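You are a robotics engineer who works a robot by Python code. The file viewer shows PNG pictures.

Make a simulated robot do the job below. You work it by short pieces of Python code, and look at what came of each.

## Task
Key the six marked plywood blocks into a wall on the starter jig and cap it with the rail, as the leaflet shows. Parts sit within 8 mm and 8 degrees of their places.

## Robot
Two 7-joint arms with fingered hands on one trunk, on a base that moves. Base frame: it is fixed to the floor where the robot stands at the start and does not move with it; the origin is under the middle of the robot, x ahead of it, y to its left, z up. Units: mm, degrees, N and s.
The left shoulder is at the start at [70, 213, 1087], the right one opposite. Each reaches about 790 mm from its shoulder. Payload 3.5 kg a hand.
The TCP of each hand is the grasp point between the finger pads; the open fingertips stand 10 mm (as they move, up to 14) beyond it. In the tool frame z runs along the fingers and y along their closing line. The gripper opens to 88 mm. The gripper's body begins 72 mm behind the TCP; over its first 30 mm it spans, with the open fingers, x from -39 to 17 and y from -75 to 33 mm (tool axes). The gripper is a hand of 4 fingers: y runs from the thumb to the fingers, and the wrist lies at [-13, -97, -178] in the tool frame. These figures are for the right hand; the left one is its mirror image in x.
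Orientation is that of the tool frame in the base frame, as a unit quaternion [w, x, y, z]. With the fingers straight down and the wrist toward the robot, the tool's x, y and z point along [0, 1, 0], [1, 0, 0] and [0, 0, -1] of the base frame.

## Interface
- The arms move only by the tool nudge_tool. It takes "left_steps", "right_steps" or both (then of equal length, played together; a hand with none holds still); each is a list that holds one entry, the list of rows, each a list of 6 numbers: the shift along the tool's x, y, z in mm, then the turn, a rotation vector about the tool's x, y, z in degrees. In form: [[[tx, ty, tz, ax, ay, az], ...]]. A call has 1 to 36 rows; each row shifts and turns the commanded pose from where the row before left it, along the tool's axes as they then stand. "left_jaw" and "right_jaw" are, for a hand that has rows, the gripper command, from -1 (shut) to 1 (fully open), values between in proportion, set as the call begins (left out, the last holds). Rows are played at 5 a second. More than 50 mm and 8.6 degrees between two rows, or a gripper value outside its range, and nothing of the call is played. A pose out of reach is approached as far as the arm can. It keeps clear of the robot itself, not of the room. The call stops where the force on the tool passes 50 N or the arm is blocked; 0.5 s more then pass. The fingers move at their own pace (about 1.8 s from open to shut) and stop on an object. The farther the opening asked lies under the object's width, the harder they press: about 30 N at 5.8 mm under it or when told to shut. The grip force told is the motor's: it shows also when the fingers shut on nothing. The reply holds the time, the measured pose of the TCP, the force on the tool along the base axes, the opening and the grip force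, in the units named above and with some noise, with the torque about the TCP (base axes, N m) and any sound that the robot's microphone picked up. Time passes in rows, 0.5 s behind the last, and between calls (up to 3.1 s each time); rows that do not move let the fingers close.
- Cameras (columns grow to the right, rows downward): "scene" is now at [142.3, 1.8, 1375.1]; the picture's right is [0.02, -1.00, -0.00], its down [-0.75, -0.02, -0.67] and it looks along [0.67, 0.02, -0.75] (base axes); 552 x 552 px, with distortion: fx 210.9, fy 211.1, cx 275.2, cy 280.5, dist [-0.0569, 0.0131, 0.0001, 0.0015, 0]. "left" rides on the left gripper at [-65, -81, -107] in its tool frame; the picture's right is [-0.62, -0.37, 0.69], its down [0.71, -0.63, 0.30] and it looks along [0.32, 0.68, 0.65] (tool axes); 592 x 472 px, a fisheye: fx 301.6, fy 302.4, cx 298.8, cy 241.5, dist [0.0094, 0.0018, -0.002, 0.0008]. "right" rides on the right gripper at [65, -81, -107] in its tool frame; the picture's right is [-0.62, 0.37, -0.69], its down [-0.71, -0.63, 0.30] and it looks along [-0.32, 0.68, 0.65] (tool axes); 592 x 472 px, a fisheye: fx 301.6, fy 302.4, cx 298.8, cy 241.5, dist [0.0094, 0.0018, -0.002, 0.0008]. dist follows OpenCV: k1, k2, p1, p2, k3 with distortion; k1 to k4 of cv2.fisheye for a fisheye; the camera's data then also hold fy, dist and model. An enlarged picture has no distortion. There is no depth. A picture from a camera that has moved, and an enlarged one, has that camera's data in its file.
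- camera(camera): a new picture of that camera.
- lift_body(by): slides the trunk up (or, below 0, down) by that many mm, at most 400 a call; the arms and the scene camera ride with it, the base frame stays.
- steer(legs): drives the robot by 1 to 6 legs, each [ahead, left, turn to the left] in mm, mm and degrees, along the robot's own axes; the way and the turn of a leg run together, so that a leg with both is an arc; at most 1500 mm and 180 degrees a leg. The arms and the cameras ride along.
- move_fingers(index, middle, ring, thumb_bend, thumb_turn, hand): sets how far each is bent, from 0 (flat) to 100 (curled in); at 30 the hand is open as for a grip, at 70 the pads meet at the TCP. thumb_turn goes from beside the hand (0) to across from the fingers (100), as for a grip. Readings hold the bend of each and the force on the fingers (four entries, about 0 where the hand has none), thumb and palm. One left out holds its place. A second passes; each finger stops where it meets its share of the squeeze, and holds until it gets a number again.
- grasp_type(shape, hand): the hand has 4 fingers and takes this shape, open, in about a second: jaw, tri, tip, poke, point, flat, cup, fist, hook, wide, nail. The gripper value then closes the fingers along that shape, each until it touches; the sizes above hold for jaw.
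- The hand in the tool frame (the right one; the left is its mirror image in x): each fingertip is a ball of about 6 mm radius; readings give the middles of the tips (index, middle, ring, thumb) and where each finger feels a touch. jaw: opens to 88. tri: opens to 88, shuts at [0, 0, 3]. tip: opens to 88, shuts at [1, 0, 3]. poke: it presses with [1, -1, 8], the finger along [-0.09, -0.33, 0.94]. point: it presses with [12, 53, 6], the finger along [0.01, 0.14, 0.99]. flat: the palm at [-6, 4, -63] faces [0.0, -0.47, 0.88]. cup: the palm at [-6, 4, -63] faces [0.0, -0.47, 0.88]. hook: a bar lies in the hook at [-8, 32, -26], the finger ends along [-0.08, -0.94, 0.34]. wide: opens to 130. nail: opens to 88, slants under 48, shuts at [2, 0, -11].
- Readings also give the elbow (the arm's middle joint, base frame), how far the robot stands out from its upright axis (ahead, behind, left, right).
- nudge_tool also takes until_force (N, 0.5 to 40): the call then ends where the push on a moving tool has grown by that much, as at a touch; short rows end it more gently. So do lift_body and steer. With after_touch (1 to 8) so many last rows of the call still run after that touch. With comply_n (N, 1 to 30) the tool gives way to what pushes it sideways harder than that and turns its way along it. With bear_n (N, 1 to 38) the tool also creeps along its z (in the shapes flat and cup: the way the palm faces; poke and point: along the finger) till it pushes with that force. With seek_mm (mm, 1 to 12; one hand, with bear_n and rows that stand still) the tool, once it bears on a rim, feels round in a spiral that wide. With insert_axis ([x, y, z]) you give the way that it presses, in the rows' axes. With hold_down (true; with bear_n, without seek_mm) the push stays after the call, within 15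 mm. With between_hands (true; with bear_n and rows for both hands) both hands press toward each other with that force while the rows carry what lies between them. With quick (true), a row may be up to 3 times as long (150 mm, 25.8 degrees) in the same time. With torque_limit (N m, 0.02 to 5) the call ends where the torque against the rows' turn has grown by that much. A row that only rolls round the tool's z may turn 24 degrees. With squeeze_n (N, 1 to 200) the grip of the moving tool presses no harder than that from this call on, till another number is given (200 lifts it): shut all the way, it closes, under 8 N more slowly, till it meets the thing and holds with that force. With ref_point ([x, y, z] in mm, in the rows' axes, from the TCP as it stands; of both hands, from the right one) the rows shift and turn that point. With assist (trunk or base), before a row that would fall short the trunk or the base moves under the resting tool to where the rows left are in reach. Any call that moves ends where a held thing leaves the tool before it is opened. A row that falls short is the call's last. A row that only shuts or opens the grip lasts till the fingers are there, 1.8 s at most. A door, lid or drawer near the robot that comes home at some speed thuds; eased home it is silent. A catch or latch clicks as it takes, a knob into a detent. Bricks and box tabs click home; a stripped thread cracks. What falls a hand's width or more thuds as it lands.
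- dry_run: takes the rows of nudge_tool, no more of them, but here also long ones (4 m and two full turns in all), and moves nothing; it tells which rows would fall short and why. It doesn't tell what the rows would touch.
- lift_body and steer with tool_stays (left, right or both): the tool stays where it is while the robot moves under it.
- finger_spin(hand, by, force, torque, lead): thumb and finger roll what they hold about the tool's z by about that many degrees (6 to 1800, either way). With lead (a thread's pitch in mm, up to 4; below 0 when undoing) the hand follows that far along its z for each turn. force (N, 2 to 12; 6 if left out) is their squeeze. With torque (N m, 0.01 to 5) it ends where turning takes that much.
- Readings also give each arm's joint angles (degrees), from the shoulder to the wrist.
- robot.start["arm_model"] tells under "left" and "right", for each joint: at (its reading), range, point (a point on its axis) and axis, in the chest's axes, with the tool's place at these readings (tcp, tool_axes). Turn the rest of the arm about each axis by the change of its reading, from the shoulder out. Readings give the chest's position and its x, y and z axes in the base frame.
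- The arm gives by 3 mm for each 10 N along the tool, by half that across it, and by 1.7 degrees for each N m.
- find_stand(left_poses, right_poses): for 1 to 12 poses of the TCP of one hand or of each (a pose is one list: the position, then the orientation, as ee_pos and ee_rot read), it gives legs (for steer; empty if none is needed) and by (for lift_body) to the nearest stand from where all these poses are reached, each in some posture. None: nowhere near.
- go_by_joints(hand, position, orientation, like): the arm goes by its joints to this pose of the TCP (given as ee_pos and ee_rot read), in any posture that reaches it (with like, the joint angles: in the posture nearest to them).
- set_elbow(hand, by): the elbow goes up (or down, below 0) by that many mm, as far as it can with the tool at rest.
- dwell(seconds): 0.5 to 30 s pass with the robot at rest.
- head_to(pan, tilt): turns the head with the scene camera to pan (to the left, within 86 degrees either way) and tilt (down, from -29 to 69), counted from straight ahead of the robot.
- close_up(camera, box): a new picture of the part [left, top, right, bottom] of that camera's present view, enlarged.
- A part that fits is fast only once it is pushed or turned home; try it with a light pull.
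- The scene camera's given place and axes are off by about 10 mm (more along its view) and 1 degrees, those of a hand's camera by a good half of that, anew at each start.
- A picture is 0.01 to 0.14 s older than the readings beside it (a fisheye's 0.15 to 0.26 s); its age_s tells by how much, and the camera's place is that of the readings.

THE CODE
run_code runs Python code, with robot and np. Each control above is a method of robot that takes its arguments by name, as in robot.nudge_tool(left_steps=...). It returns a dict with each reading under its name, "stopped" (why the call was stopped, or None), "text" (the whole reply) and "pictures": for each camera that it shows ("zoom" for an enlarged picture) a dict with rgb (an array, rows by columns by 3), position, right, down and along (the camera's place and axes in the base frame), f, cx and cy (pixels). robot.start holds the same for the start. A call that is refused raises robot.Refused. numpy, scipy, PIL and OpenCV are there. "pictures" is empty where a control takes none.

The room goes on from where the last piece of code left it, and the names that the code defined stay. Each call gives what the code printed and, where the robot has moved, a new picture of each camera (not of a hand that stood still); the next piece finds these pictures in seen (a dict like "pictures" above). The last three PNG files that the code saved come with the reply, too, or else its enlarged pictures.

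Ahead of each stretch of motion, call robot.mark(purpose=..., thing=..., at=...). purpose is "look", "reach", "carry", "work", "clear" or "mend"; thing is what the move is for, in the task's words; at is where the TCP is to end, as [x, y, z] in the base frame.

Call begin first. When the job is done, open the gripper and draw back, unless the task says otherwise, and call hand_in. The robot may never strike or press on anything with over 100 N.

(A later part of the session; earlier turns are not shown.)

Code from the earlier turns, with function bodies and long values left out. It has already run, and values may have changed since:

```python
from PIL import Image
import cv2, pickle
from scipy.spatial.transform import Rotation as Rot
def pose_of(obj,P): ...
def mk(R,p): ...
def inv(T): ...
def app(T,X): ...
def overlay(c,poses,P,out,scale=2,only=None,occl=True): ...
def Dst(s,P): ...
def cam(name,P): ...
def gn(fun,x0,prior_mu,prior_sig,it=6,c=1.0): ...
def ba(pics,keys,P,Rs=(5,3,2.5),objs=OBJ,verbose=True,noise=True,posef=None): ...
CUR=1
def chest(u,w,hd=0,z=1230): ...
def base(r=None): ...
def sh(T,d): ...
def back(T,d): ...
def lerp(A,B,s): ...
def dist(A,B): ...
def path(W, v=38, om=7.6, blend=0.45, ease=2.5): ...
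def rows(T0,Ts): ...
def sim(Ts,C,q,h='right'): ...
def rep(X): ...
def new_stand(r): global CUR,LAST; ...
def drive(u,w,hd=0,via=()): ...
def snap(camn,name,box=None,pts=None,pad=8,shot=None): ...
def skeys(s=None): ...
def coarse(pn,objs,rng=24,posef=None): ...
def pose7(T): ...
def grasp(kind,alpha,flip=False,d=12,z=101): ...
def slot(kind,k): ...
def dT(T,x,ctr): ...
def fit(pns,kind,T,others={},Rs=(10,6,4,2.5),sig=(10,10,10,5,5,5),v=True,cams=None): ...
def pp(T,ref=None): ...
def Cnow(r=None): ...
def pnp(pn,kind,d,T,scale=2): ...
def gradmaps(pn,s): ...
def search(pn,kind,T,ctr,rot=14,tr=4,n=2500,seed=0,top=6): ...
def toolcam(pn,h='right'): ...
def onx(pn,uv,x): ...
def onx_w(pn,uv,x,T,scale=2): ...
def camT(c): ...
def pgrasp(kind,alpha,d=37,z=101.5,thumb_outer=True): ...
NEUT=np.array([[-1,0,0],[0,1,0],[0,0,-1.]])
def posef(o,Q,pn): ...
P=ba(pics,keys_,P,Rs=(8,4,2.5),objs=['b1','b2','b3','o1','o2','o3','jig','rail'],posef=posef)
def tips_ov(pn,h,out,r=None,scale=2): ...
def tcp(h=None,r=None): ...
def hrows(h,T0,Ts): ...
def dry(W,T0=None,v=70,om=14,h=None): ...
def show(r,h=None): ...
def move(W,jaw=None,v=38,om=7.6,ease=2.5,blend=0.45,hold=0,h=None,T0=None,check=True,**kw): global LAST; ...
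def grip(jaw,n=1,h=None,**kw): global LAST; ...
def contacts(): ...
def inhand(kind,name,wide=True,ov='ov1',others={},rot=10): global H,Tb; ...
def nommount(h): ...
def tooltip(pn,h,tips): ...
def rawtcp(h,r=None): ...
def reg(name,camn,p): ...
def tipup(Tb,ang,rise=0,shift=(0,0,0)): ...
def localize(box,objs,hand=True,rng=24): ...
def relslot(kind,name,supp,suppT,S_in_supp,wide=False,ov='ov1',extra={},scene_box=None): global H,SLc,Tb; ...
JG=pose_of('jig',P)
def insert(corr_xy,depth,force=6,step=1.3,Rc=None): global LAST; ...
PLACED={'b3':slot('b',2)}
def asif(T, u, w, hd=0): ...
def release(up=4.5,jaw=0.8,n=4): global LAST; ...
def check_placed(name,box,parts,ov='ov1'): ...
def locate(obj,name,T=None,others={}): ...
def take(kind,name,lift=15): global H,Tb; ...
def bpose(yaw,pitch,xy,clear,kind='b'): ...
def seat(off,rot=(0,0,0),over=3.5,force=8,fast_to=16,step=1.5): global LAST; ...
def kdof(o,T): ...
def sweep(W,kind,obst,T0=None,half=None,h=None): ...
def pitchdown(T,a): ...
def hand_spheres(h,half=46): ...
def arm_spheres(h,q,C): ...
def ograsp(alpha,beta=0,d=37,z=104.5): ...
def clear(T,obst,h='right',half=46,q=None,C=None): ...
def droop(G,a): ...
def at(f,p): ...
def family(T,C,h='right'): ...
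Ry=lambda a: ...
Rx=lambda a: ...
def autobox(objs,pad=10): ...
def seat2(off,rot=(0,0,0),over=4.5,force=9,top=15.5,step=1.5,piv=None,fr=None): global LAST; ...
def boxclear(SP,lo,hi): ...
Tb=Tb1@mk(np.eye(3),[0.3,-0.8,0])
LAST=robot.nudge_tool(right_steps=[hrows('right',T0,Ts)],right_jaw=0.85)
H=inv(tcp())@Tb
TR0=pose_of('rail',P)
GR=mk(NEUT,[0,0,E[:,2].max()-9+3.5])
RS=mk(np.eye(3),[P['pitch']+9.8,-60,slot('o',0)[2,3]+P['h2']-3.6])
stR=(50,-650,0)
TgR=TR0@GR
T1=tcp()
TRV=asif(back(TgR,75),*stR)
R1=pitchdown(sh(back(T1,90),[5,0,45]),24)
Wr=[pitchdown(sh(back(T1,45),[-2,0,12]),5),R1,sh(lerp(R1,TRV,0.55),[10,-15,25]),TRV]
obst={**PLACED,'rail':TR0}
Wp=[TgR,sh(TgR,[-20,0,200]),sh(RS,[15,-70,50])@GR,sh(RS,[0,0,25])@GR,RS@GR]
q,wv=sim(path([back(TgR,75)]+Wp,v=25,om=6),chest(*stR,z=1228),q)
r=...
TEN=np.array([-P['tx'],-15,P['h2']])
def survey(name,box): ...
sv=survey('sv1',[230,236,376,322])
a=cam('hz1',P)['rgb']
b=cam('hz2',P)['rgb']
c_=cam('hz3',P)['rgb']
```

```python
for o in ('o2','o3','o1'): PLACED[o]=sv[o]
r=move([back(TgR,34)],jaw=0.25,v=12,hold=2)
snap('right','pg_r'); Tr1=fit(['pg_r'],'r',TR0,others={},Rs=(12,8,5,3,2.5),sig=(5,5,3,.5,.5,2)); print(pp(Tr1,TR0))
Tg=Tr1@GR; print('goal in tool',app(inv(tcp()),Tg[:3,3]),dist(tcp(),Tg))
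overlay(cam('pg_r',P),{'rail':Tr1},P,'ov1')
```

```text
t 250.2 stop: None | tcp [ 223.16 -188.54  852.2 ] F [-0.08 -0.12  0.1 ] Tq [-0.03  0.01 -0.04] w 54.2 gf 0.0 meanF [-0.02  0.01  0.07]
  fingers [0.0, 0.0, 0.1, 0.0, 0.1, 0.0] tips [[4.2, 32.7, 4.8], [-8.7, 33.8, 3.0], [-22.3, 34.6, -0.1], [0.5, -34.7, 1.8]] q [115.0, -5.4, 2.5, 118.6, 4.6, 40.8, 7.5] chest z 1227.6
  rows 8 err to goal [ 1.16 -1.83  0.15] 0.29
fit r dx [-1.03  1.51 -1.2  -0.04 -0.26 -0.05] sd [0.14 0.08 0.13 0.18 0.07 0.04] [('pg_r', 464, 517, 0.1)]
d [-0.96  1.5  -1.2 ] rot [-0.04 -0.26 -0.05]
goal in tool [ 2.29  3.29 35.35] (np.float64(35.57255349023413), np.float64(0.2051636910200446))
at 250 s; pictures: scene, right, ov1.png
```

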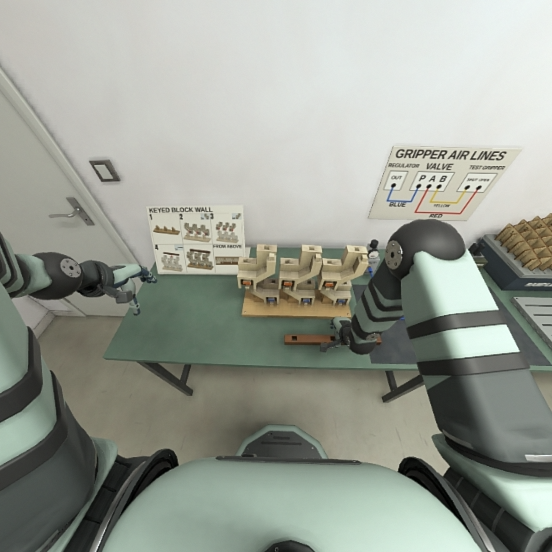

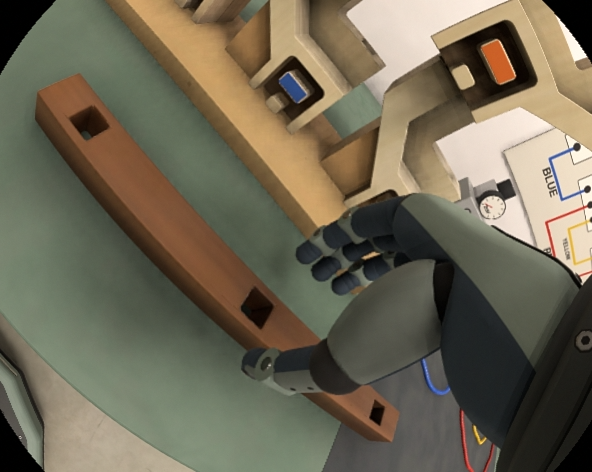

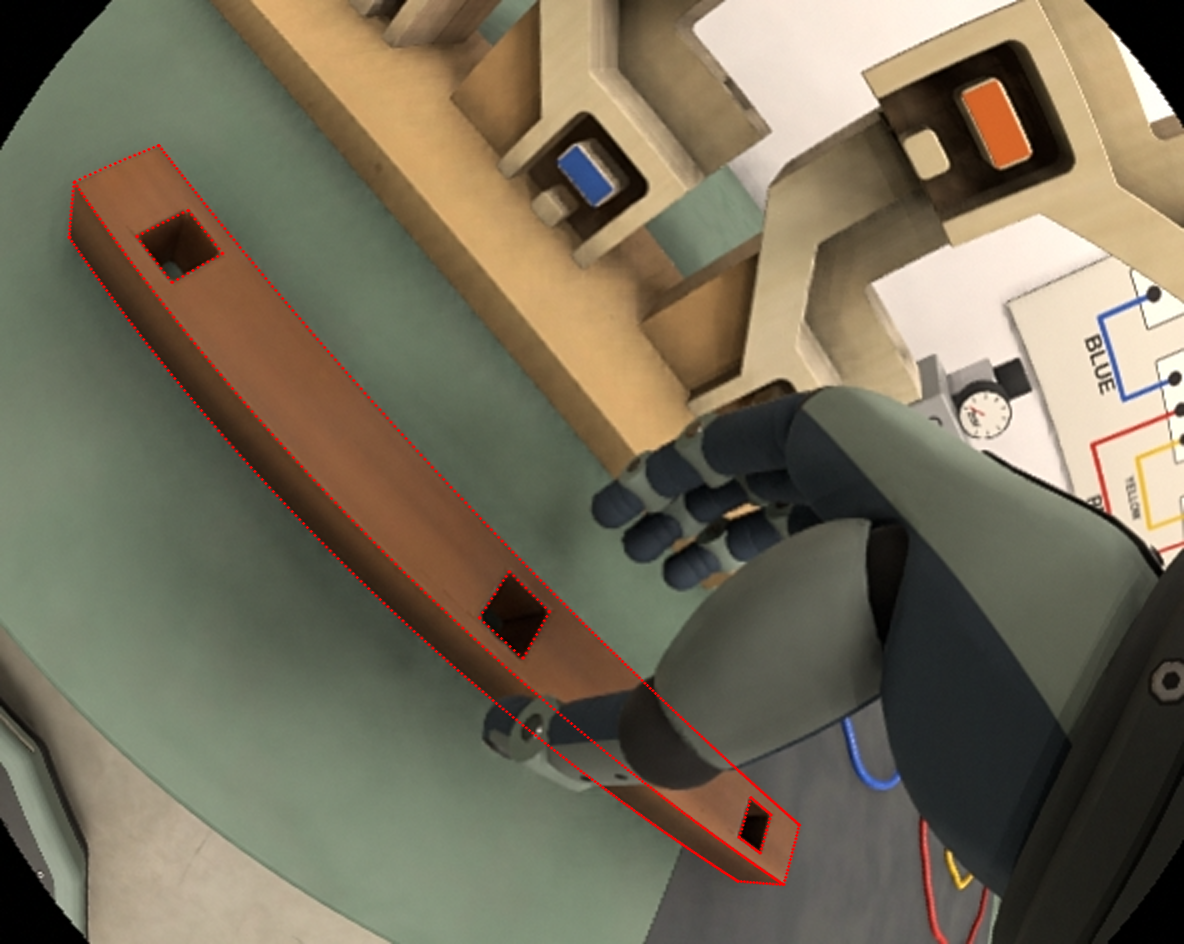

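```python
GR=mk(NEUT@Ry(6),[0,0,23.22-5.8]); Trc=sh(Tr1,[0.4,-0.6,0.8]); Trc[:3,:3]=TR0[:3,:3]; Tg=Trc@GR
Tgg=sh(Tg,[0.5,-0.8,0]); r=move([sh(Tgg,[0,0,14]),Tgg],v=9,om=2.5)
e=app(inv(tcp()),Tg[:3,3]); print('goal in tool',e)
def railhand(name,ov='ov1',others={}):
    global H,Tb
    snap('right',name); Tb=fit([name],'r',tcp()@H,others=others,Rs=(20,12,8,5,3,2.5),sig=(4,4,4,5,5,5)); H1=H.copy(); H=inv(tcp())@Tb
    print('in-hand turn',np.degrees(Rot.from_matrix(H[:3,:3]@H1[:3,:3].T).as_rotvec()),'| rail',pp(Tb)); contacts()
    if ov: overlay(cam(name,P),{'rail':Tb},P,ov)
if r and not r['stopped'] and np.abs(e).max()<2.6 and np.linalg.norm(r['right_force'])<3:
    grip(-1,n=6,squeeze_n=11); H=inv(tcp())@Tr1; railhand('ih_r')
```

```text
t 251.7 stop: None | tcp [ 222.57 -184.89  815.  ] F [-0.06  0.29  0.3 ] Tq [ 0.04 -0.03 -0.02] w 54.1 gf 0.1 meanF 
  fingers [0.0, 0.0, 0.0, 0.0, 0.0, 0.1] tips [[4.2, 32.7, 4.8], [-8.7, 33.8, 3.0], [-22.3, 34.6, -0.1], [0.5, -34.7, 1.8]] q [107.1, -0.5, -1.1, 112.3, -8.4, 42.0, -1.7] chest z 1227.6
  rows 6 err to goal [ 0.63  1.73 -2.35] 0.37
goal in tool [ 1.39 -0.91 -2.21]
t 255.2 stop: None | tcp [ 222.79 -184.44  816.1 ] F [ 0.13 -0.69  0.1 ] Tq [-0.03  0.01  0.01] w 22.7 gf 11.1 meanF [-0.06  0.11 -0.05]
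  fingers [6.3, 3.5, 1.0, 0.0, 10.8, 0.1] tips [[3.8, 15.8, 3.6], [-8.8, 16.4, 2.7], [-22.7, 16.8, 0.0], [-0.3, -19.2, 1.7]] q [107.2, -0.5, -1.1, 112.2, -8.3, 41.8, -1.6] chest z 1227.6
   ['right_touch: [[4.6, 12.2, 2.2], [-8.2, 11.8, 1.9], [-22.8, 12.1, 0.2], [0.2, -15.6, 2.1]]']
fit r dx [ 1.71 -0.5   0.61 -0.12  0.2  -0.98] sd [0.14 0.07 0.1  0.16 0.06 0.04] [('ih_r', 465, 517, 0.13)]
in-hand turn [0.01 0.21 0.99] | rail p [ 222.69 -185.75  799.75] rot [-0.17 -0.06 -0.1 ]
contacts [[-5.0, 13.3, 14.6], [7.8, 13.2, 13.6], [22.5, 13.9, 13.7], [0.0, -14.4, 14.3]]
tips [[-4.4, 16.9, 13.2], [8.2, 17.8, 12.7], [22.3, 18.6, 13.9], [0.7, -17.9, 14.7]]
at 255 s; pictures: scene, right, ov1.png
```

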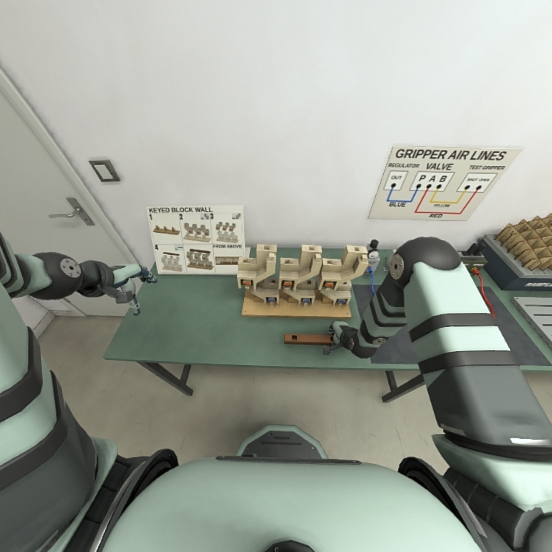

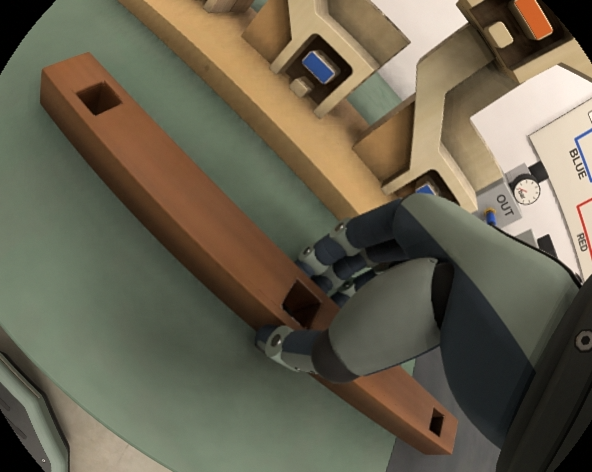

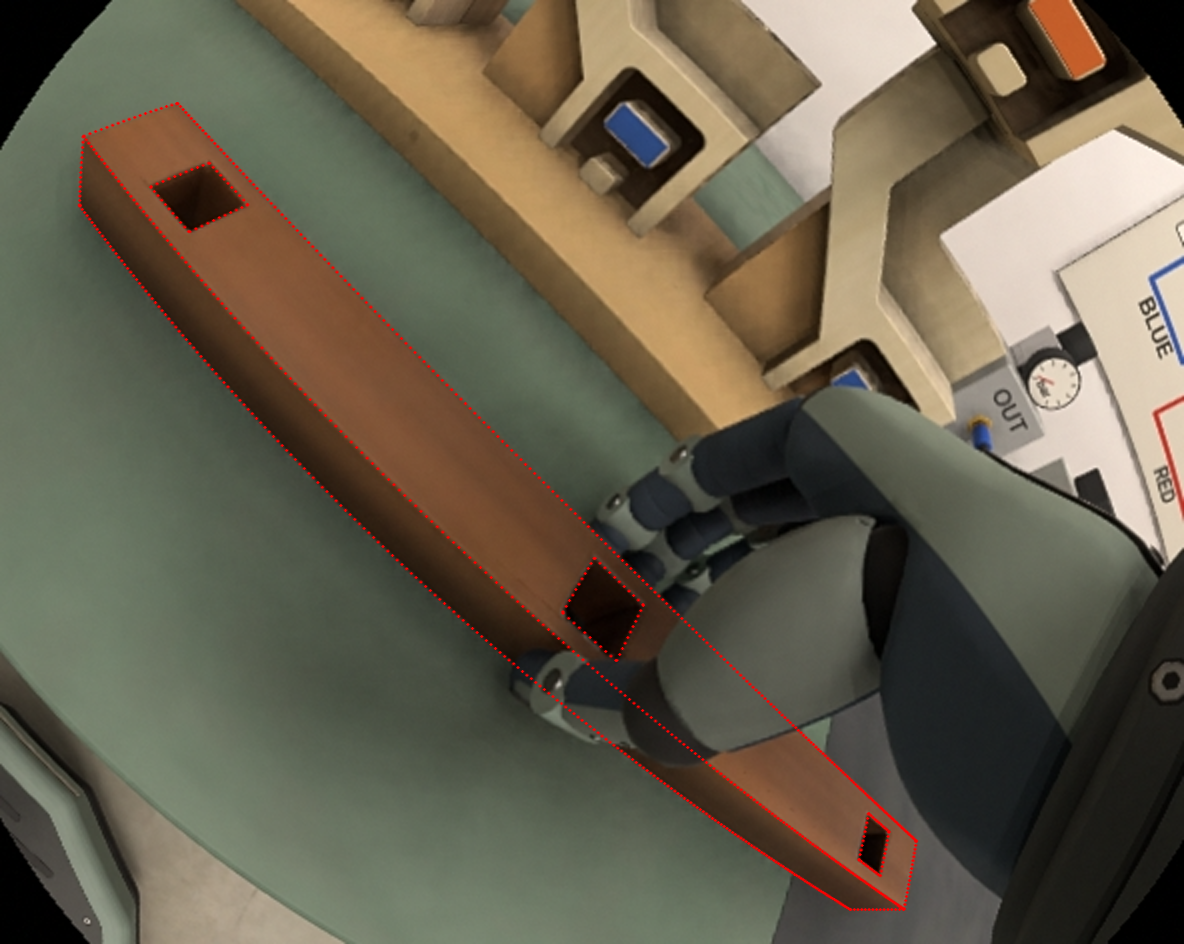

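```python
RS=mk(np.eye(3),[P['pitch']+9.2,-60,slot('o',0)[2,3]+P['h2']-3.0])
robot.mark(purpose='carry',thing='the rail onto the three orange tenons',at=rep((RS@inv(H))[:3,3]))
T0=tcp(); r=move([sh(T0,[0,0,22])],v=7,hold=2); railhand('ih_r2')
```

```text
t 256.7 stop: None | tcp [ 221.59 -186.2   837.6 ] F [ 0.04  0.31 -0.7 ] Tq [-0.    0.02  0.02] w 22.7 gf 10.9 meanF [-0.1  -0.15 -1.28]
  fingers [6.2, 3.4, 1.0, 0.0, 10.7, 0.1] tips [[3.8, 15.8, 3.6], [-8.8, 16.4, 2.7], [-23.4, 16.4, -0.6], [-0.3, -19.2, 1.7]] q [111.5, -0.5, -1.1, 115.7, -8.2, 41.1, -1.6] chest z 1227.6
   ['right_touch: [[4.9, 13.1, 3.3], [-8.9, 12.2, 2.7], [-23.2, 11.5, 0.0], [-0.3, -16.1, 2.8]]']
  rows 7 err to goal [-1.19 -1.75 -0.5 ] 0.16
fit r dx [-0.06 -0.02 -0.18  0.55 -0.07 -1.01] sd [0.14 0.08 0.11 0.2  0.06 0.04] [('ih_r2', 464, 517, 0.18)]
in-hand turn [-0.65 -0.08  0.95] | rail p [ 221.49 -187.31  821.07] rot [ 0.51 -0.23 -1.12]
contacts [[-5.6, 14.1, 13.6], [8.2, 13.8, 12.7], [22.7, 13.7, 13.8], [0.8, -14.9, 13.9]]
tips [[-4.7, 16.8, 13.2], [7.9, 18.0, 12.7], [22.8, 18.6, 14.4], [1.1, -17.9, 15.0]]
at 257 s; pictures: scene, right, ov1.png
```

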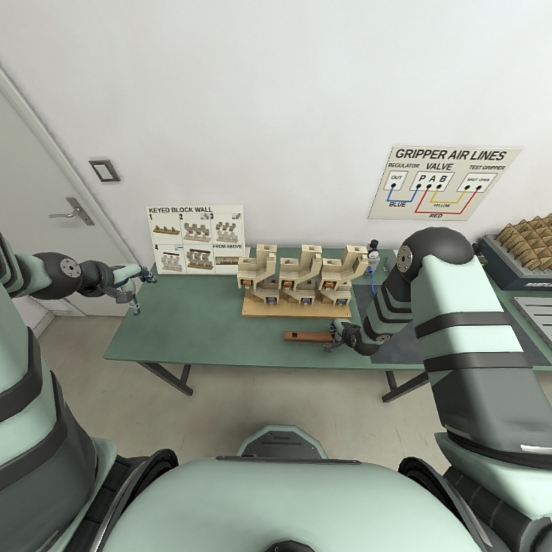

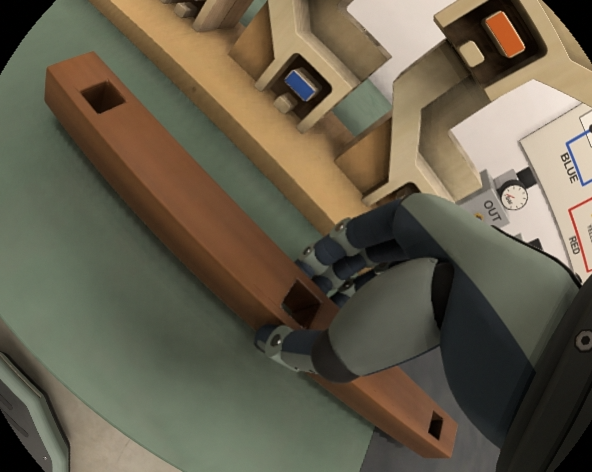

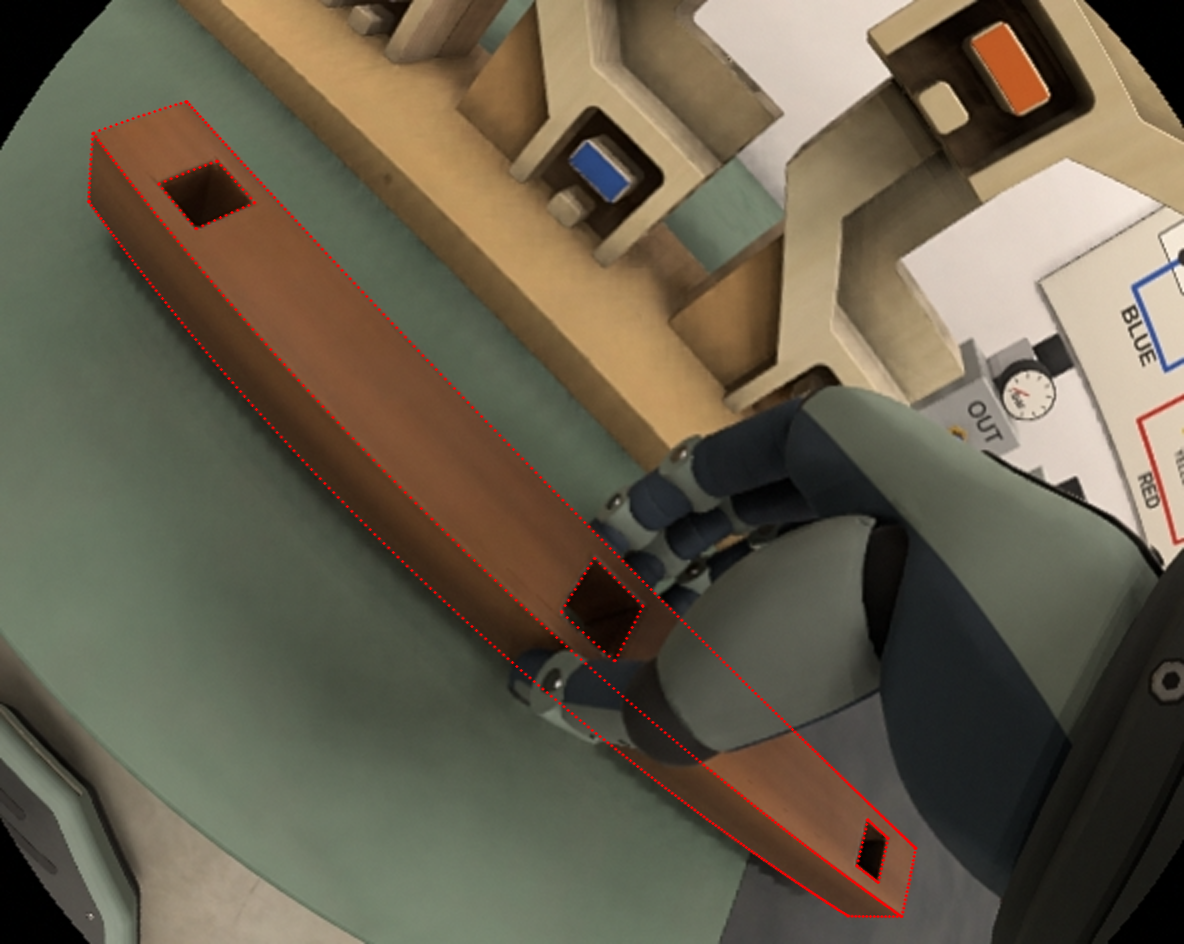

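```python
T0=tcp(); A=sh(RS,[0,-1,29])@inv(H)
V=lerp(T0,A,0.6).copy(); V[:3,3]=[172,-172,1135]; V2=sh(A,[3,-25,22])
W=[V,V2,A]; print(sweep(W,'r',PLACED,half=18)); print(dry(W+[sh(A,[0,0,-29])],v=36))
r=move(W,v=30,om=4,hold=3)
if r:
    railhand('ih_r3',others={k:PLACED[k] for k in('o2','o3','o1')})
    snap('scene','s_full'); 
    bx=autobox({'r':Tb,'o':PLACED['o2'],'o_':PLACED['o1']},pad=3); snap('scene','sr1',bx)
    overlay(cam('sr1',P),{'jig':JG,**PLACED,'rail':Tb},P,'ov2')
    overlay(cam('ih_r3',P),{**{k:PLACED[k] for k in('o2','o3','o1')},'rail':Tb},P,'ov1')
```

```text
part,fingers,camera,body: {'b3': [122, 93, 212, 109], 'b1': [120, 108, 229, 132], 'b2': [124, 204, 266, 228], 'o2': [14, 113, 175, 151], 'o3': [13, 22, 162, 83], 'o1': [13, 59, 179, 74]}
13 rows: every row is in reach
t 260.8 stop: None | tcp [ 145.38  -57.48 1132.1 ] F [-0.81 -1.07 -0.8 ] Tq [0.01 0.01 0.02] w 22.1 gf 11.3 meanF [ 0.05  0.29 -1.56]
  fingers [6.2, 4.1, 1.7, 0.1, 11.4, 0.0] tips [[5.8, 16.2, 3.9], [-8.8, 16.4, 2.7], [-23.2, 17.1, 0.2], [-0.4, -19.8, 1.8]] q [149.3, -6.4, 8.0, 96.2, -1.3, -15.5, 11.7] chest z 1227.6
   ['right_touch: [[6.3, 13.3, 2.6], [-8.2, 12.8, 2.9], [-23.7, 12.8, -0.1], [-1.0, -16.0, 1.7]]']
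  rows 19 err to goal [0.9  2.26 1.03] 0.11
fit r dx [ 0.07  0.05 -0.26 -0.11 -0.28  2.06] sd [0.13 0.07 0.1  0.16 0.06 0.04] [('ih_r3', 467, 517, 0.16)]
in-hand turn [ 0.35 -0.29 -2.03] | rail p [ 145.4   -58.7  1115.31] rot [-0.03 -0.32  2.  ]
contacts [[-6.5, 14.5, 14.8], [7.9, 14.0, 12.8], [23.6, 14.1, 14.0], [1.0, -14.8, 15.1]]
tips [[-6.2, 17.4, 13.4], [8.5, 17.6, 12.9], [23.0, 18.4, 13.8], [0.4, -18.6, 15.1]]
at 261 s; pictures: scene, right, ov2.png, ov1.png
```

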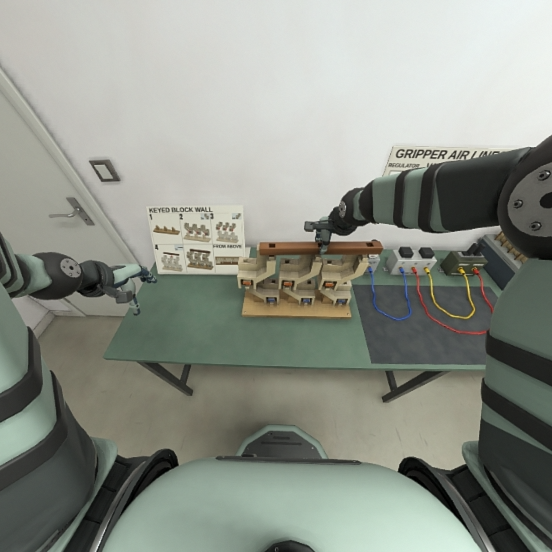

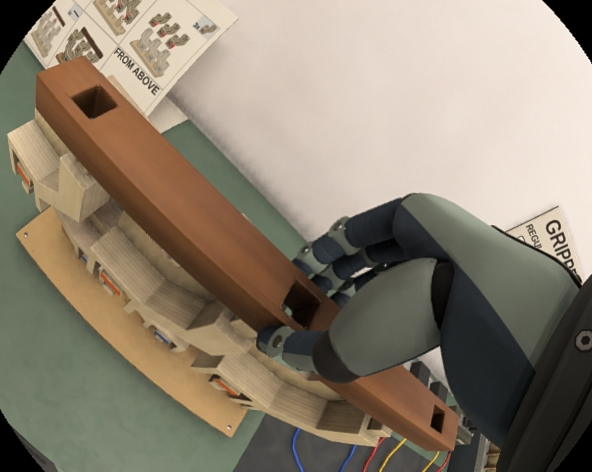

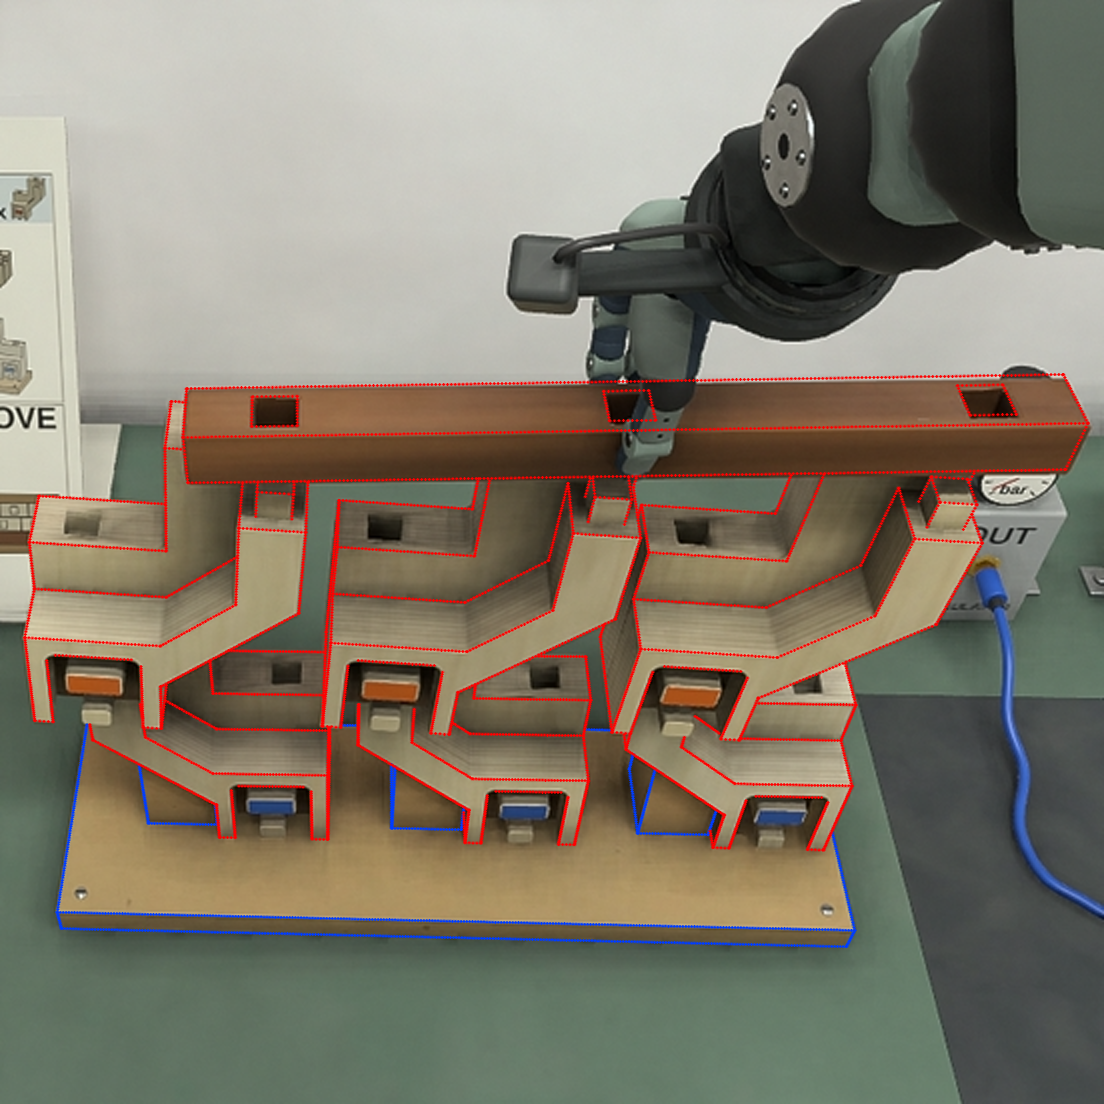

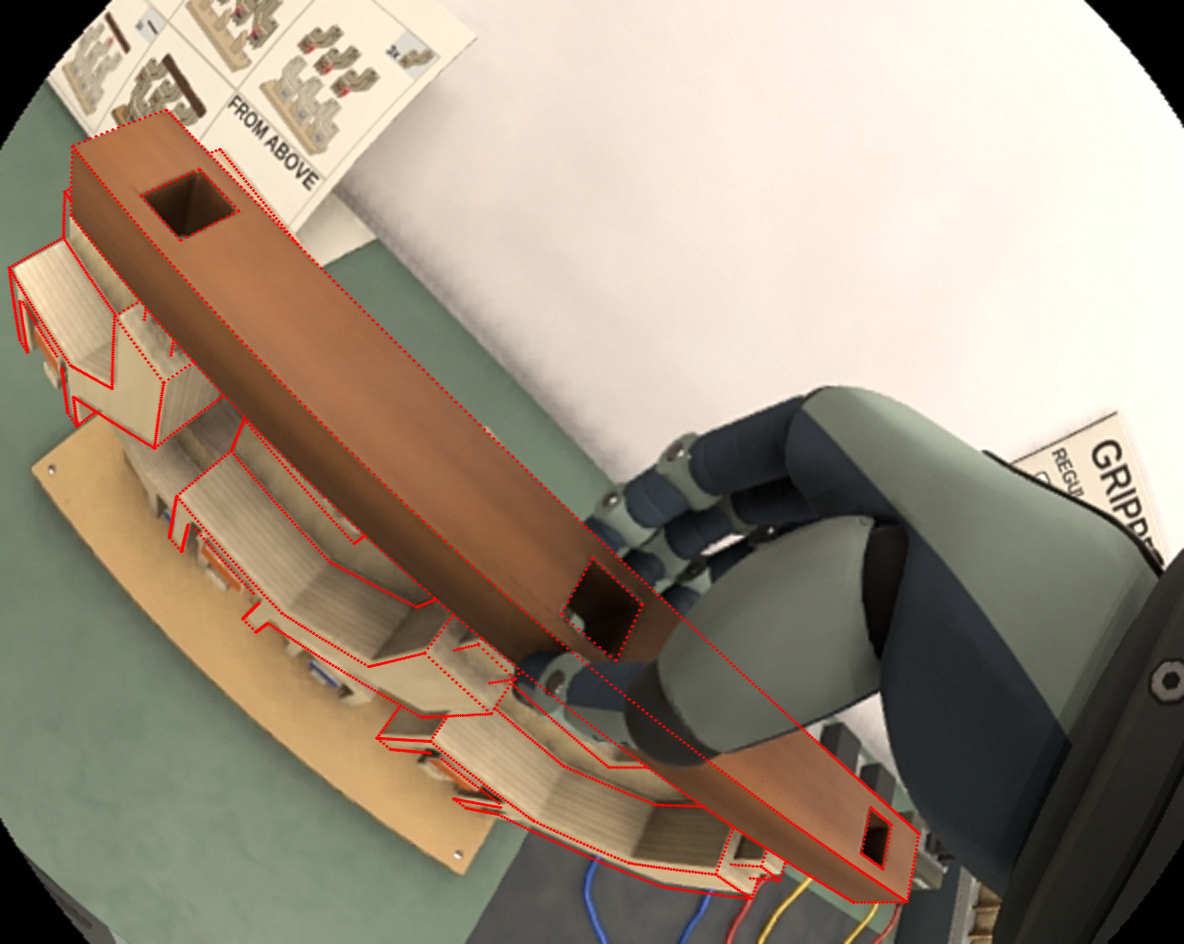

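```python
ORS=('o2','o3','o1')
def railrel(name,ov=True,left=False):
    global H,Tb
    res={}
    snap('right',name+'h'); 
    bx=autobox({'r':tcp()@H,'o':PLACED['o2'],'o_':PLACED['o1']},pad=3); snap('scene',name+'s',bx)
    for nm in (name+'h',name+'s'):
        T0_=tcp()@H if nm[-1]=='h' else Tb
        Tr=fit([nm],'r',T0_,others={k:PLACED[k] for k in ORS},Rs=(16,10,6,3,2.5),sig=(4,4,4,5,5,5) if nm[-1]=='h' else (3,3,.5,.5,.5,1),v=False)
        if nm[-1]=='h': Tb=Tr; H=inv(tcp())@Tb
        offs=[]; Os={}
        for i,o in enumerate(ORS):
            oth={**{k:v for k,v in PLACED.items() if k!=o},'rail':Tr}
            To=fit([nm],'o',PLACED[o],others=oth,Rs=(8,5,3,2.5),sig=(3,3,3,.3,.3,.3) if nm[-1]=='h' else (3,3,.5,.3,.3,.3),v=False); Os[o]=To
            offs.append(app(Tr,[(i-1)*P['pitch'],0,0])-app(To,TEN+[0,0,14]))
        print(nm,pp(Tr),'\n   hole bottom - tenon top',np.round(offs,1).tolist()); res[nm[-1]]=np.array(offs)
        if ov: overlay(cam(nm,P),{**Os,'rail':Tr},P,'ov1' if nm[-1]=='h' else 'ov2')
    return res
res=railrel('rr1')
```

```text
rr1h p [ 145.39  -58.7  1115.31] rot [-0.02 -0.32  2.  ] 
   hole bottom - tenon top [[2.4, -7.3, 21.3], [1.0, -1.3, 17.3], [1.7, 4.0, 17.6]]
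rr1s p [ 145.37  -61.07 1116.02] rot [ 0.05 -0.15  1.88] 
   hole bottom - tenon top [[0.8, -6.1, 17.3], [1.3, -0.7, 17.2], [1.3, 3.7, 18.0]]
at 261 s; pictures: ov1.png, ov2.png
```

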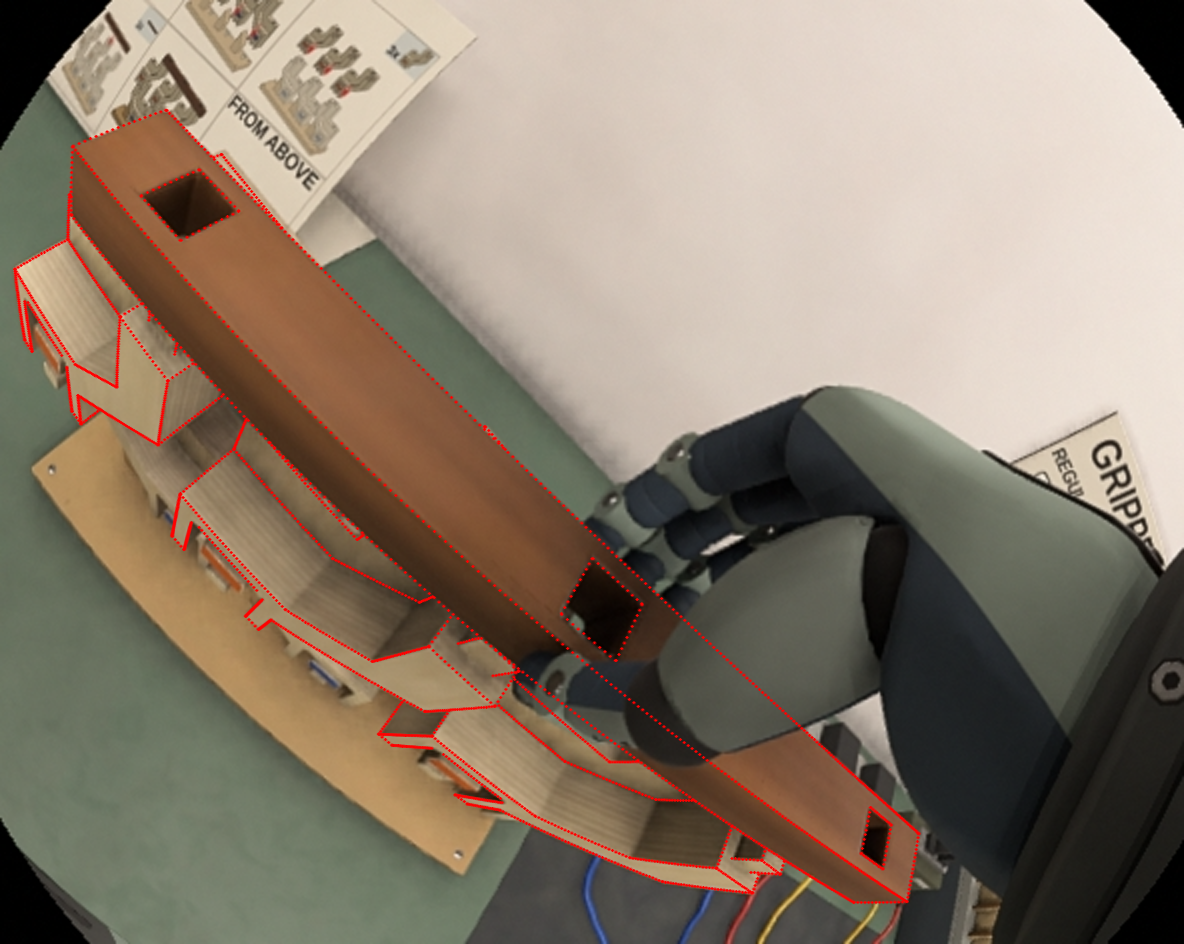

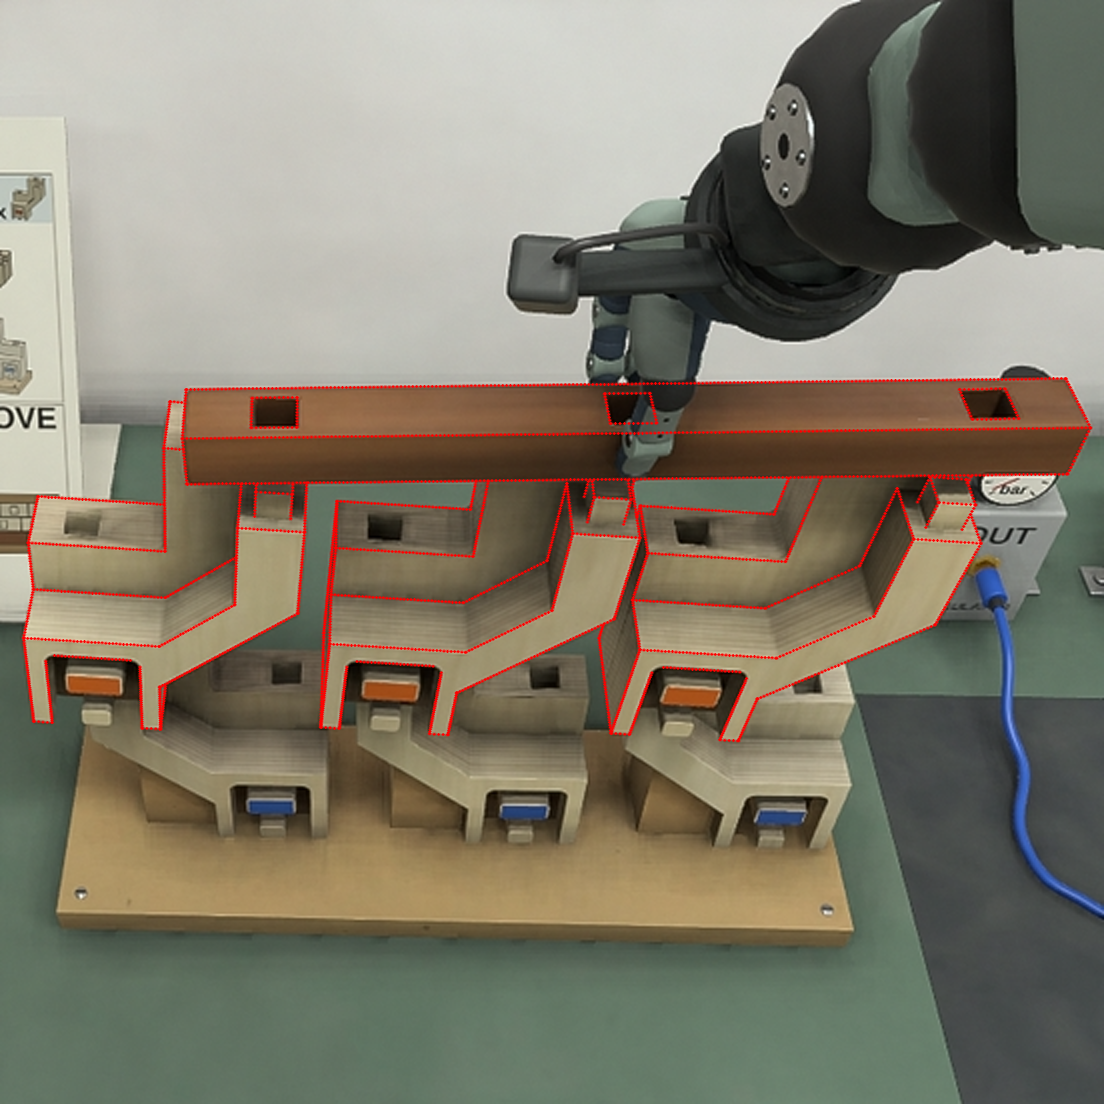

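```python
def railstep(d,rot,n=5,hold=3,**kw):
    global LAST
    T0=tcp(); piv=Tb[:3,3].copy(); fs=0.5-0.5*np.cos(np.pi*np.arange(1,n+1)/n)
    Ts=[sh(dT(T0,np.r_[0,0,0,np.array(rot)*f],piv),np.array(d)*f) for f in fs]
    LAST=robot.nudge_tool(right_steps=[hrows('right',T0,Ts)+[[0.]*6]*hold],**kw); show(LAST); print('moved',tcp()[:3,3]-T0[:3,3])
railstep([-1.3,0.7,-13.0],[0,0.15,-2.1],n=6,until_force=4)
res=railrel('rr2')
```

```text
t 262.8 stop: None | tcp [ 145.61  -57.64 1117.6 ] F [ 0.56  0.82 -1.7 ] Tq [0.04 0.02 0.  ] w 21.9 gf 10.9 meanF [-0.05 -0.15 -1.42]
  fingers [6.7, 3.9, 0.9, 0.0, 11.2, 0.0] tips [[5.8, 16.2, 3.9], [-8.8, 16.4, 2.7], [-23.2, 17.1, 0.2], [0.4, -19.6, 2.3]] q [147.9, -7.3, 8.2, 96.6, 0.2, -13.6, 13.8] chest z 1227.6
   ['right_touch: [[6.3, 13.3, 3.9], [-8.8, 13.5, 2.6], [-22.6, 11.1, -0.3], [0.4, -16.5, 1.9]]']
moved [  0.23  -0.16 -14.5 ]
rr2h p [ 144.85  -58.82 1100.94] rot [-0.68  0.07 -1.57] 
   hole bottom - tenon top [[1.3, 2.6, 8.0], [-0.3, 0.7, 3.6], [1.2, -2.1, 2.5]]
rr2s p [ 144.07  -59.37 1102.23] rot [-0.6  -0.03 -1.72] 
   hole bottom - tenon top [[-0.5, 4.0, 3.7], [-0.5, 1.1, 3.5], [-0.2, -3.3, 3.9]]
at 263 s; pictures: scene, right, ov1.png, ov2.png
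```

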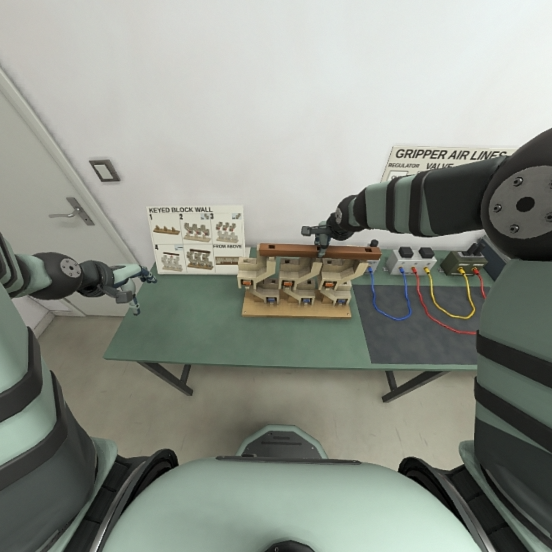

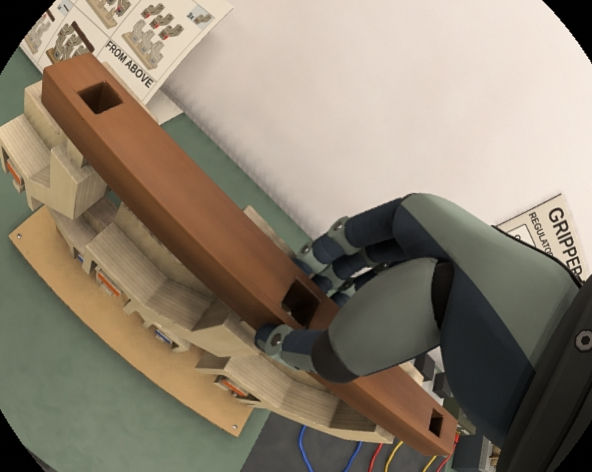

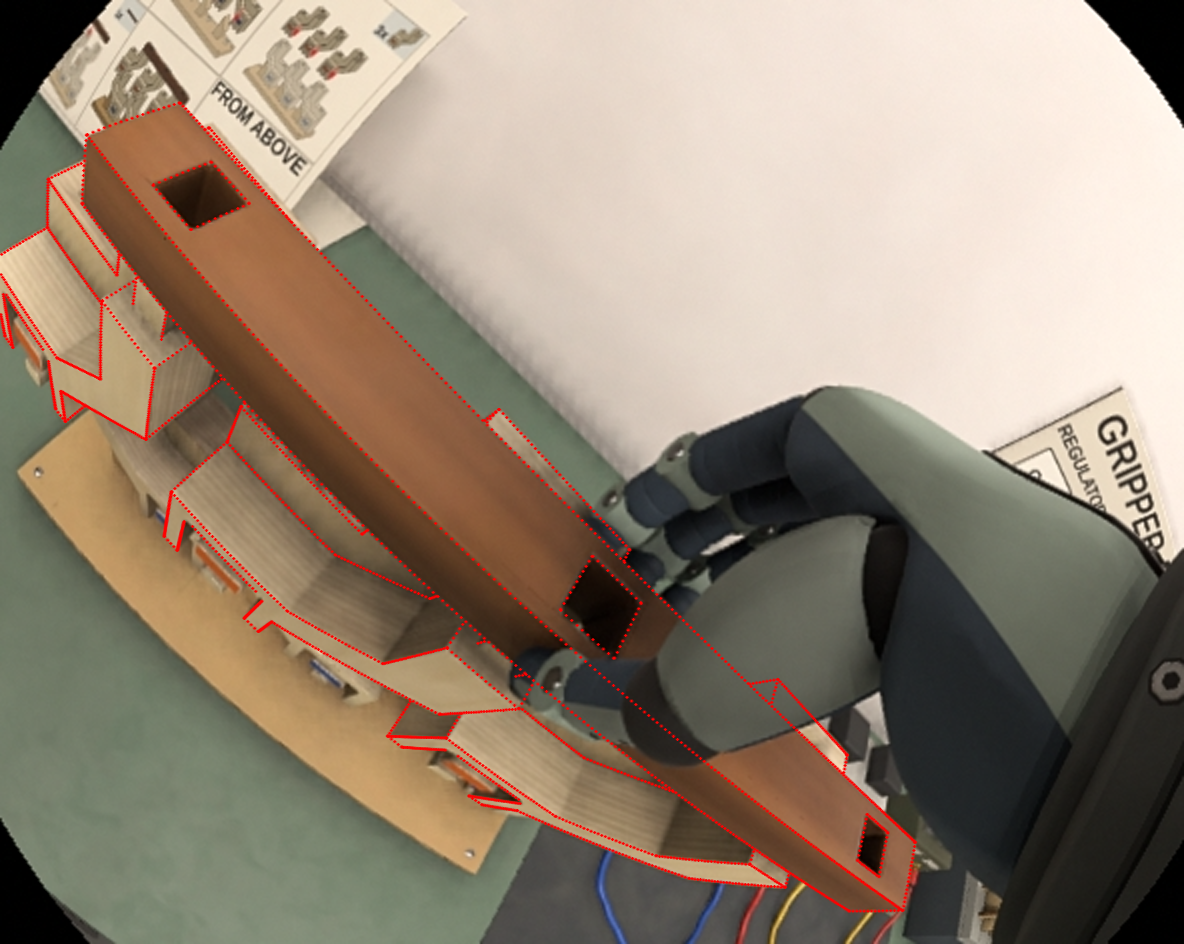

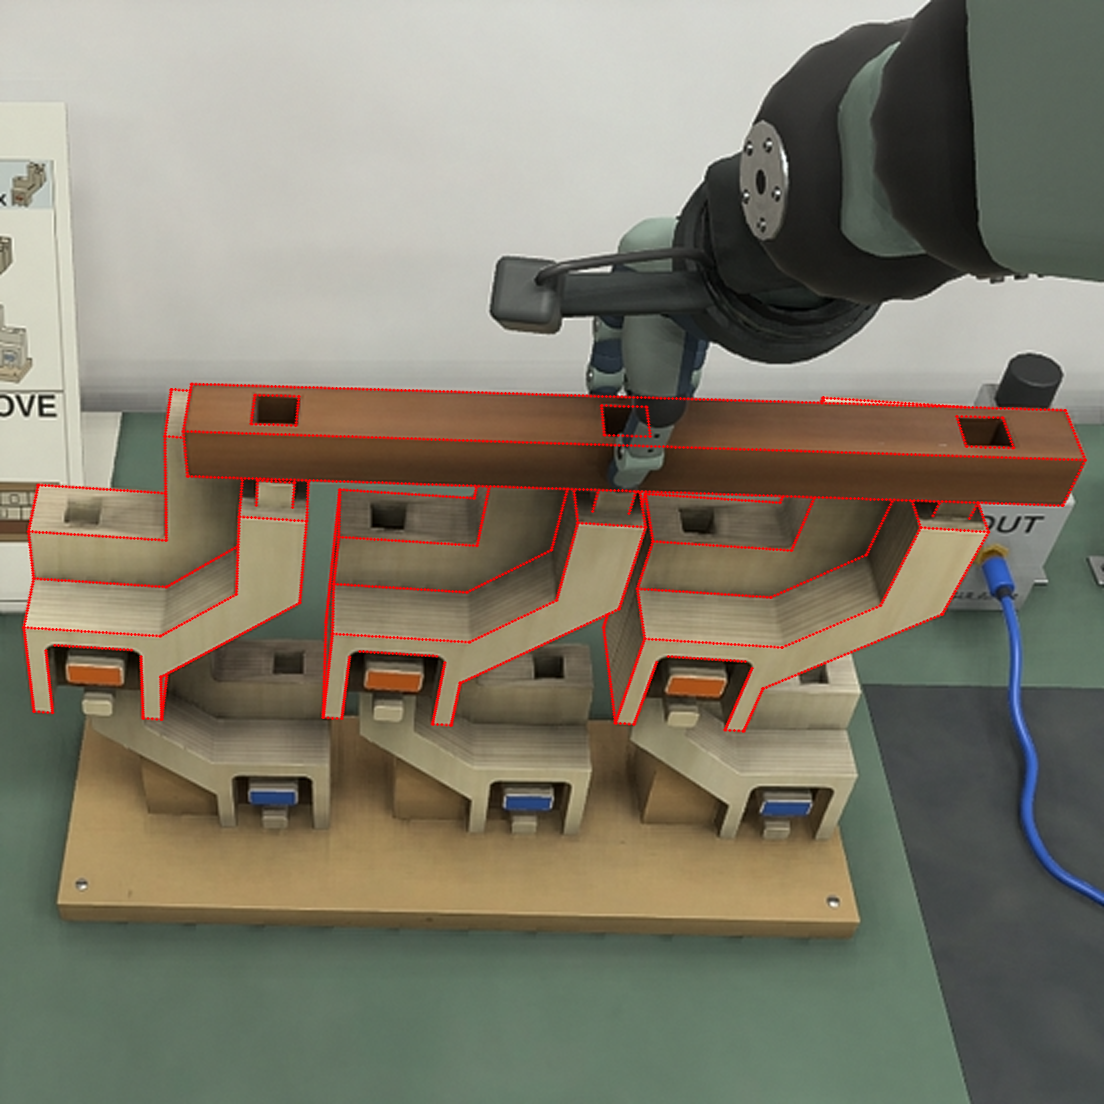

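```python
for i in range(2):
    LAST=robot.dwell(seconds=0.6); snap('right','rw%d'%i)
    T=fit(['rw%d'%i],'r',tcp()@H,others={k:PLACED[k] for k in ORS},Rs=(16,10,6,3,2.5),sig=(4,4,4,5,5,5),v=False)
    print(LAST['clock'],pp(T),LAST['right_finger forces'],LAST['right_fingertips'],LAST['right_grip_width'],'tool yaw',pp(tcp()@inv(GR)))
```

```text
263.4 p [ 144.84  -58.73 1100.96] rot [-0.68  0.04 -1.58] [6.8, 4.0, 0.8, 0.0, 11.2, 0.0] [[5.8, 16.2, 3.9], [-8.8, 16.4, 2.7], [-23.2, 17.1, 0.2], [0.4, -19.6, 2.3]] 21.9 tool yaw p [ 145.48  -57.72 1100.18] rot [-0.6   0.39  0.12]
264.0 p [ 144.83  -58.73 1100.95] rot [-0.68  0.04 -1.58] [6.8, 4.0, 0.9, 0.0, 11.2, 0.1] [[5.8, 16.2, 3.9], [-8.8, 16.4, 2.7], [-23.2, 17.1, 0.2], [0.4, -19.6, 2.3]] 21.9 tool yaw p [ 145.48  -57.72 1100.18] rot [-0.6   0.39  0.12]
at 264 s; pictures: scene
```

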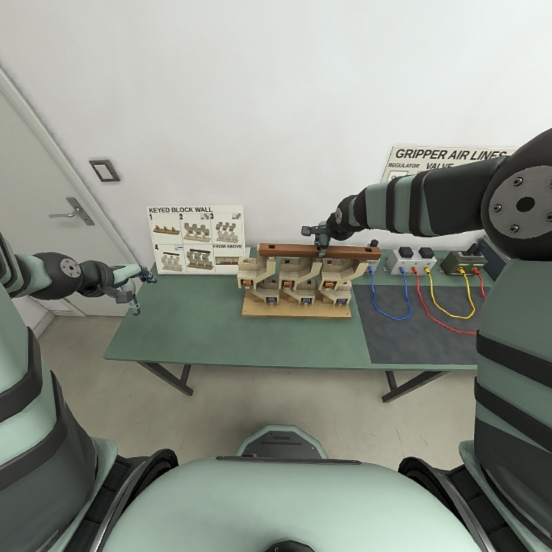

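```python
railstep([0,-1.0,-0.5],[0.3,0,1.5],n=4,until_force=4)
res=railrel('rr3')
```

```text
t 265.6 stop: None | tcp [ 144.72  -58.82 1117.9 ] F [-0.16 -0.23 -1.7 ] Tq [-0.01  0.02  0.  ] w 22.3 gf 10.9 meanF [ 0.32 -0.3  -1.7 ]
  fingers [6.8, 3.6, 1.2, 0.0, 11.6, 0.0] tips [[5.0, 15.9, 4.5], [-8.8, 16.4, 2.7], [-23.2, 17.1, 0.2], [-0.2, -20.5, 1.7]] q [148.2, -7.0, 8.2, 97.5, -0.5, -12.6, 12.7] chest z 1227.6
   ['right_touch: [[5.0, 13.1, 3.7], [-9.4, 12.8, 2.8], [-23.2, 12.5, -0.2], [0.0, -16.1, 1.7]]']
moved [-0.87 -1.29  0.3 ]
rr3h p [ 144.31  -60.03 1101.35] rot [-0.18 -0.63 -0.32] 
   hole bottom - tenon top [[-0.6, -1.2, 1.5], [-0.5, -1.3, 3.1], [1.0, -1.2, 3.6]]
rr3s p [ 143.64  -61.84 1102.04] rot [-0.01 -0.59 -0.33] 
   hole bottom - tenon top [[-1.0, -1.7, 2.4], [-0.7, -1.3, 3.5], [-0.5, -2.4, 4.9]]
at 266 s; pictures: scene, ov1.png, ov2.png
```

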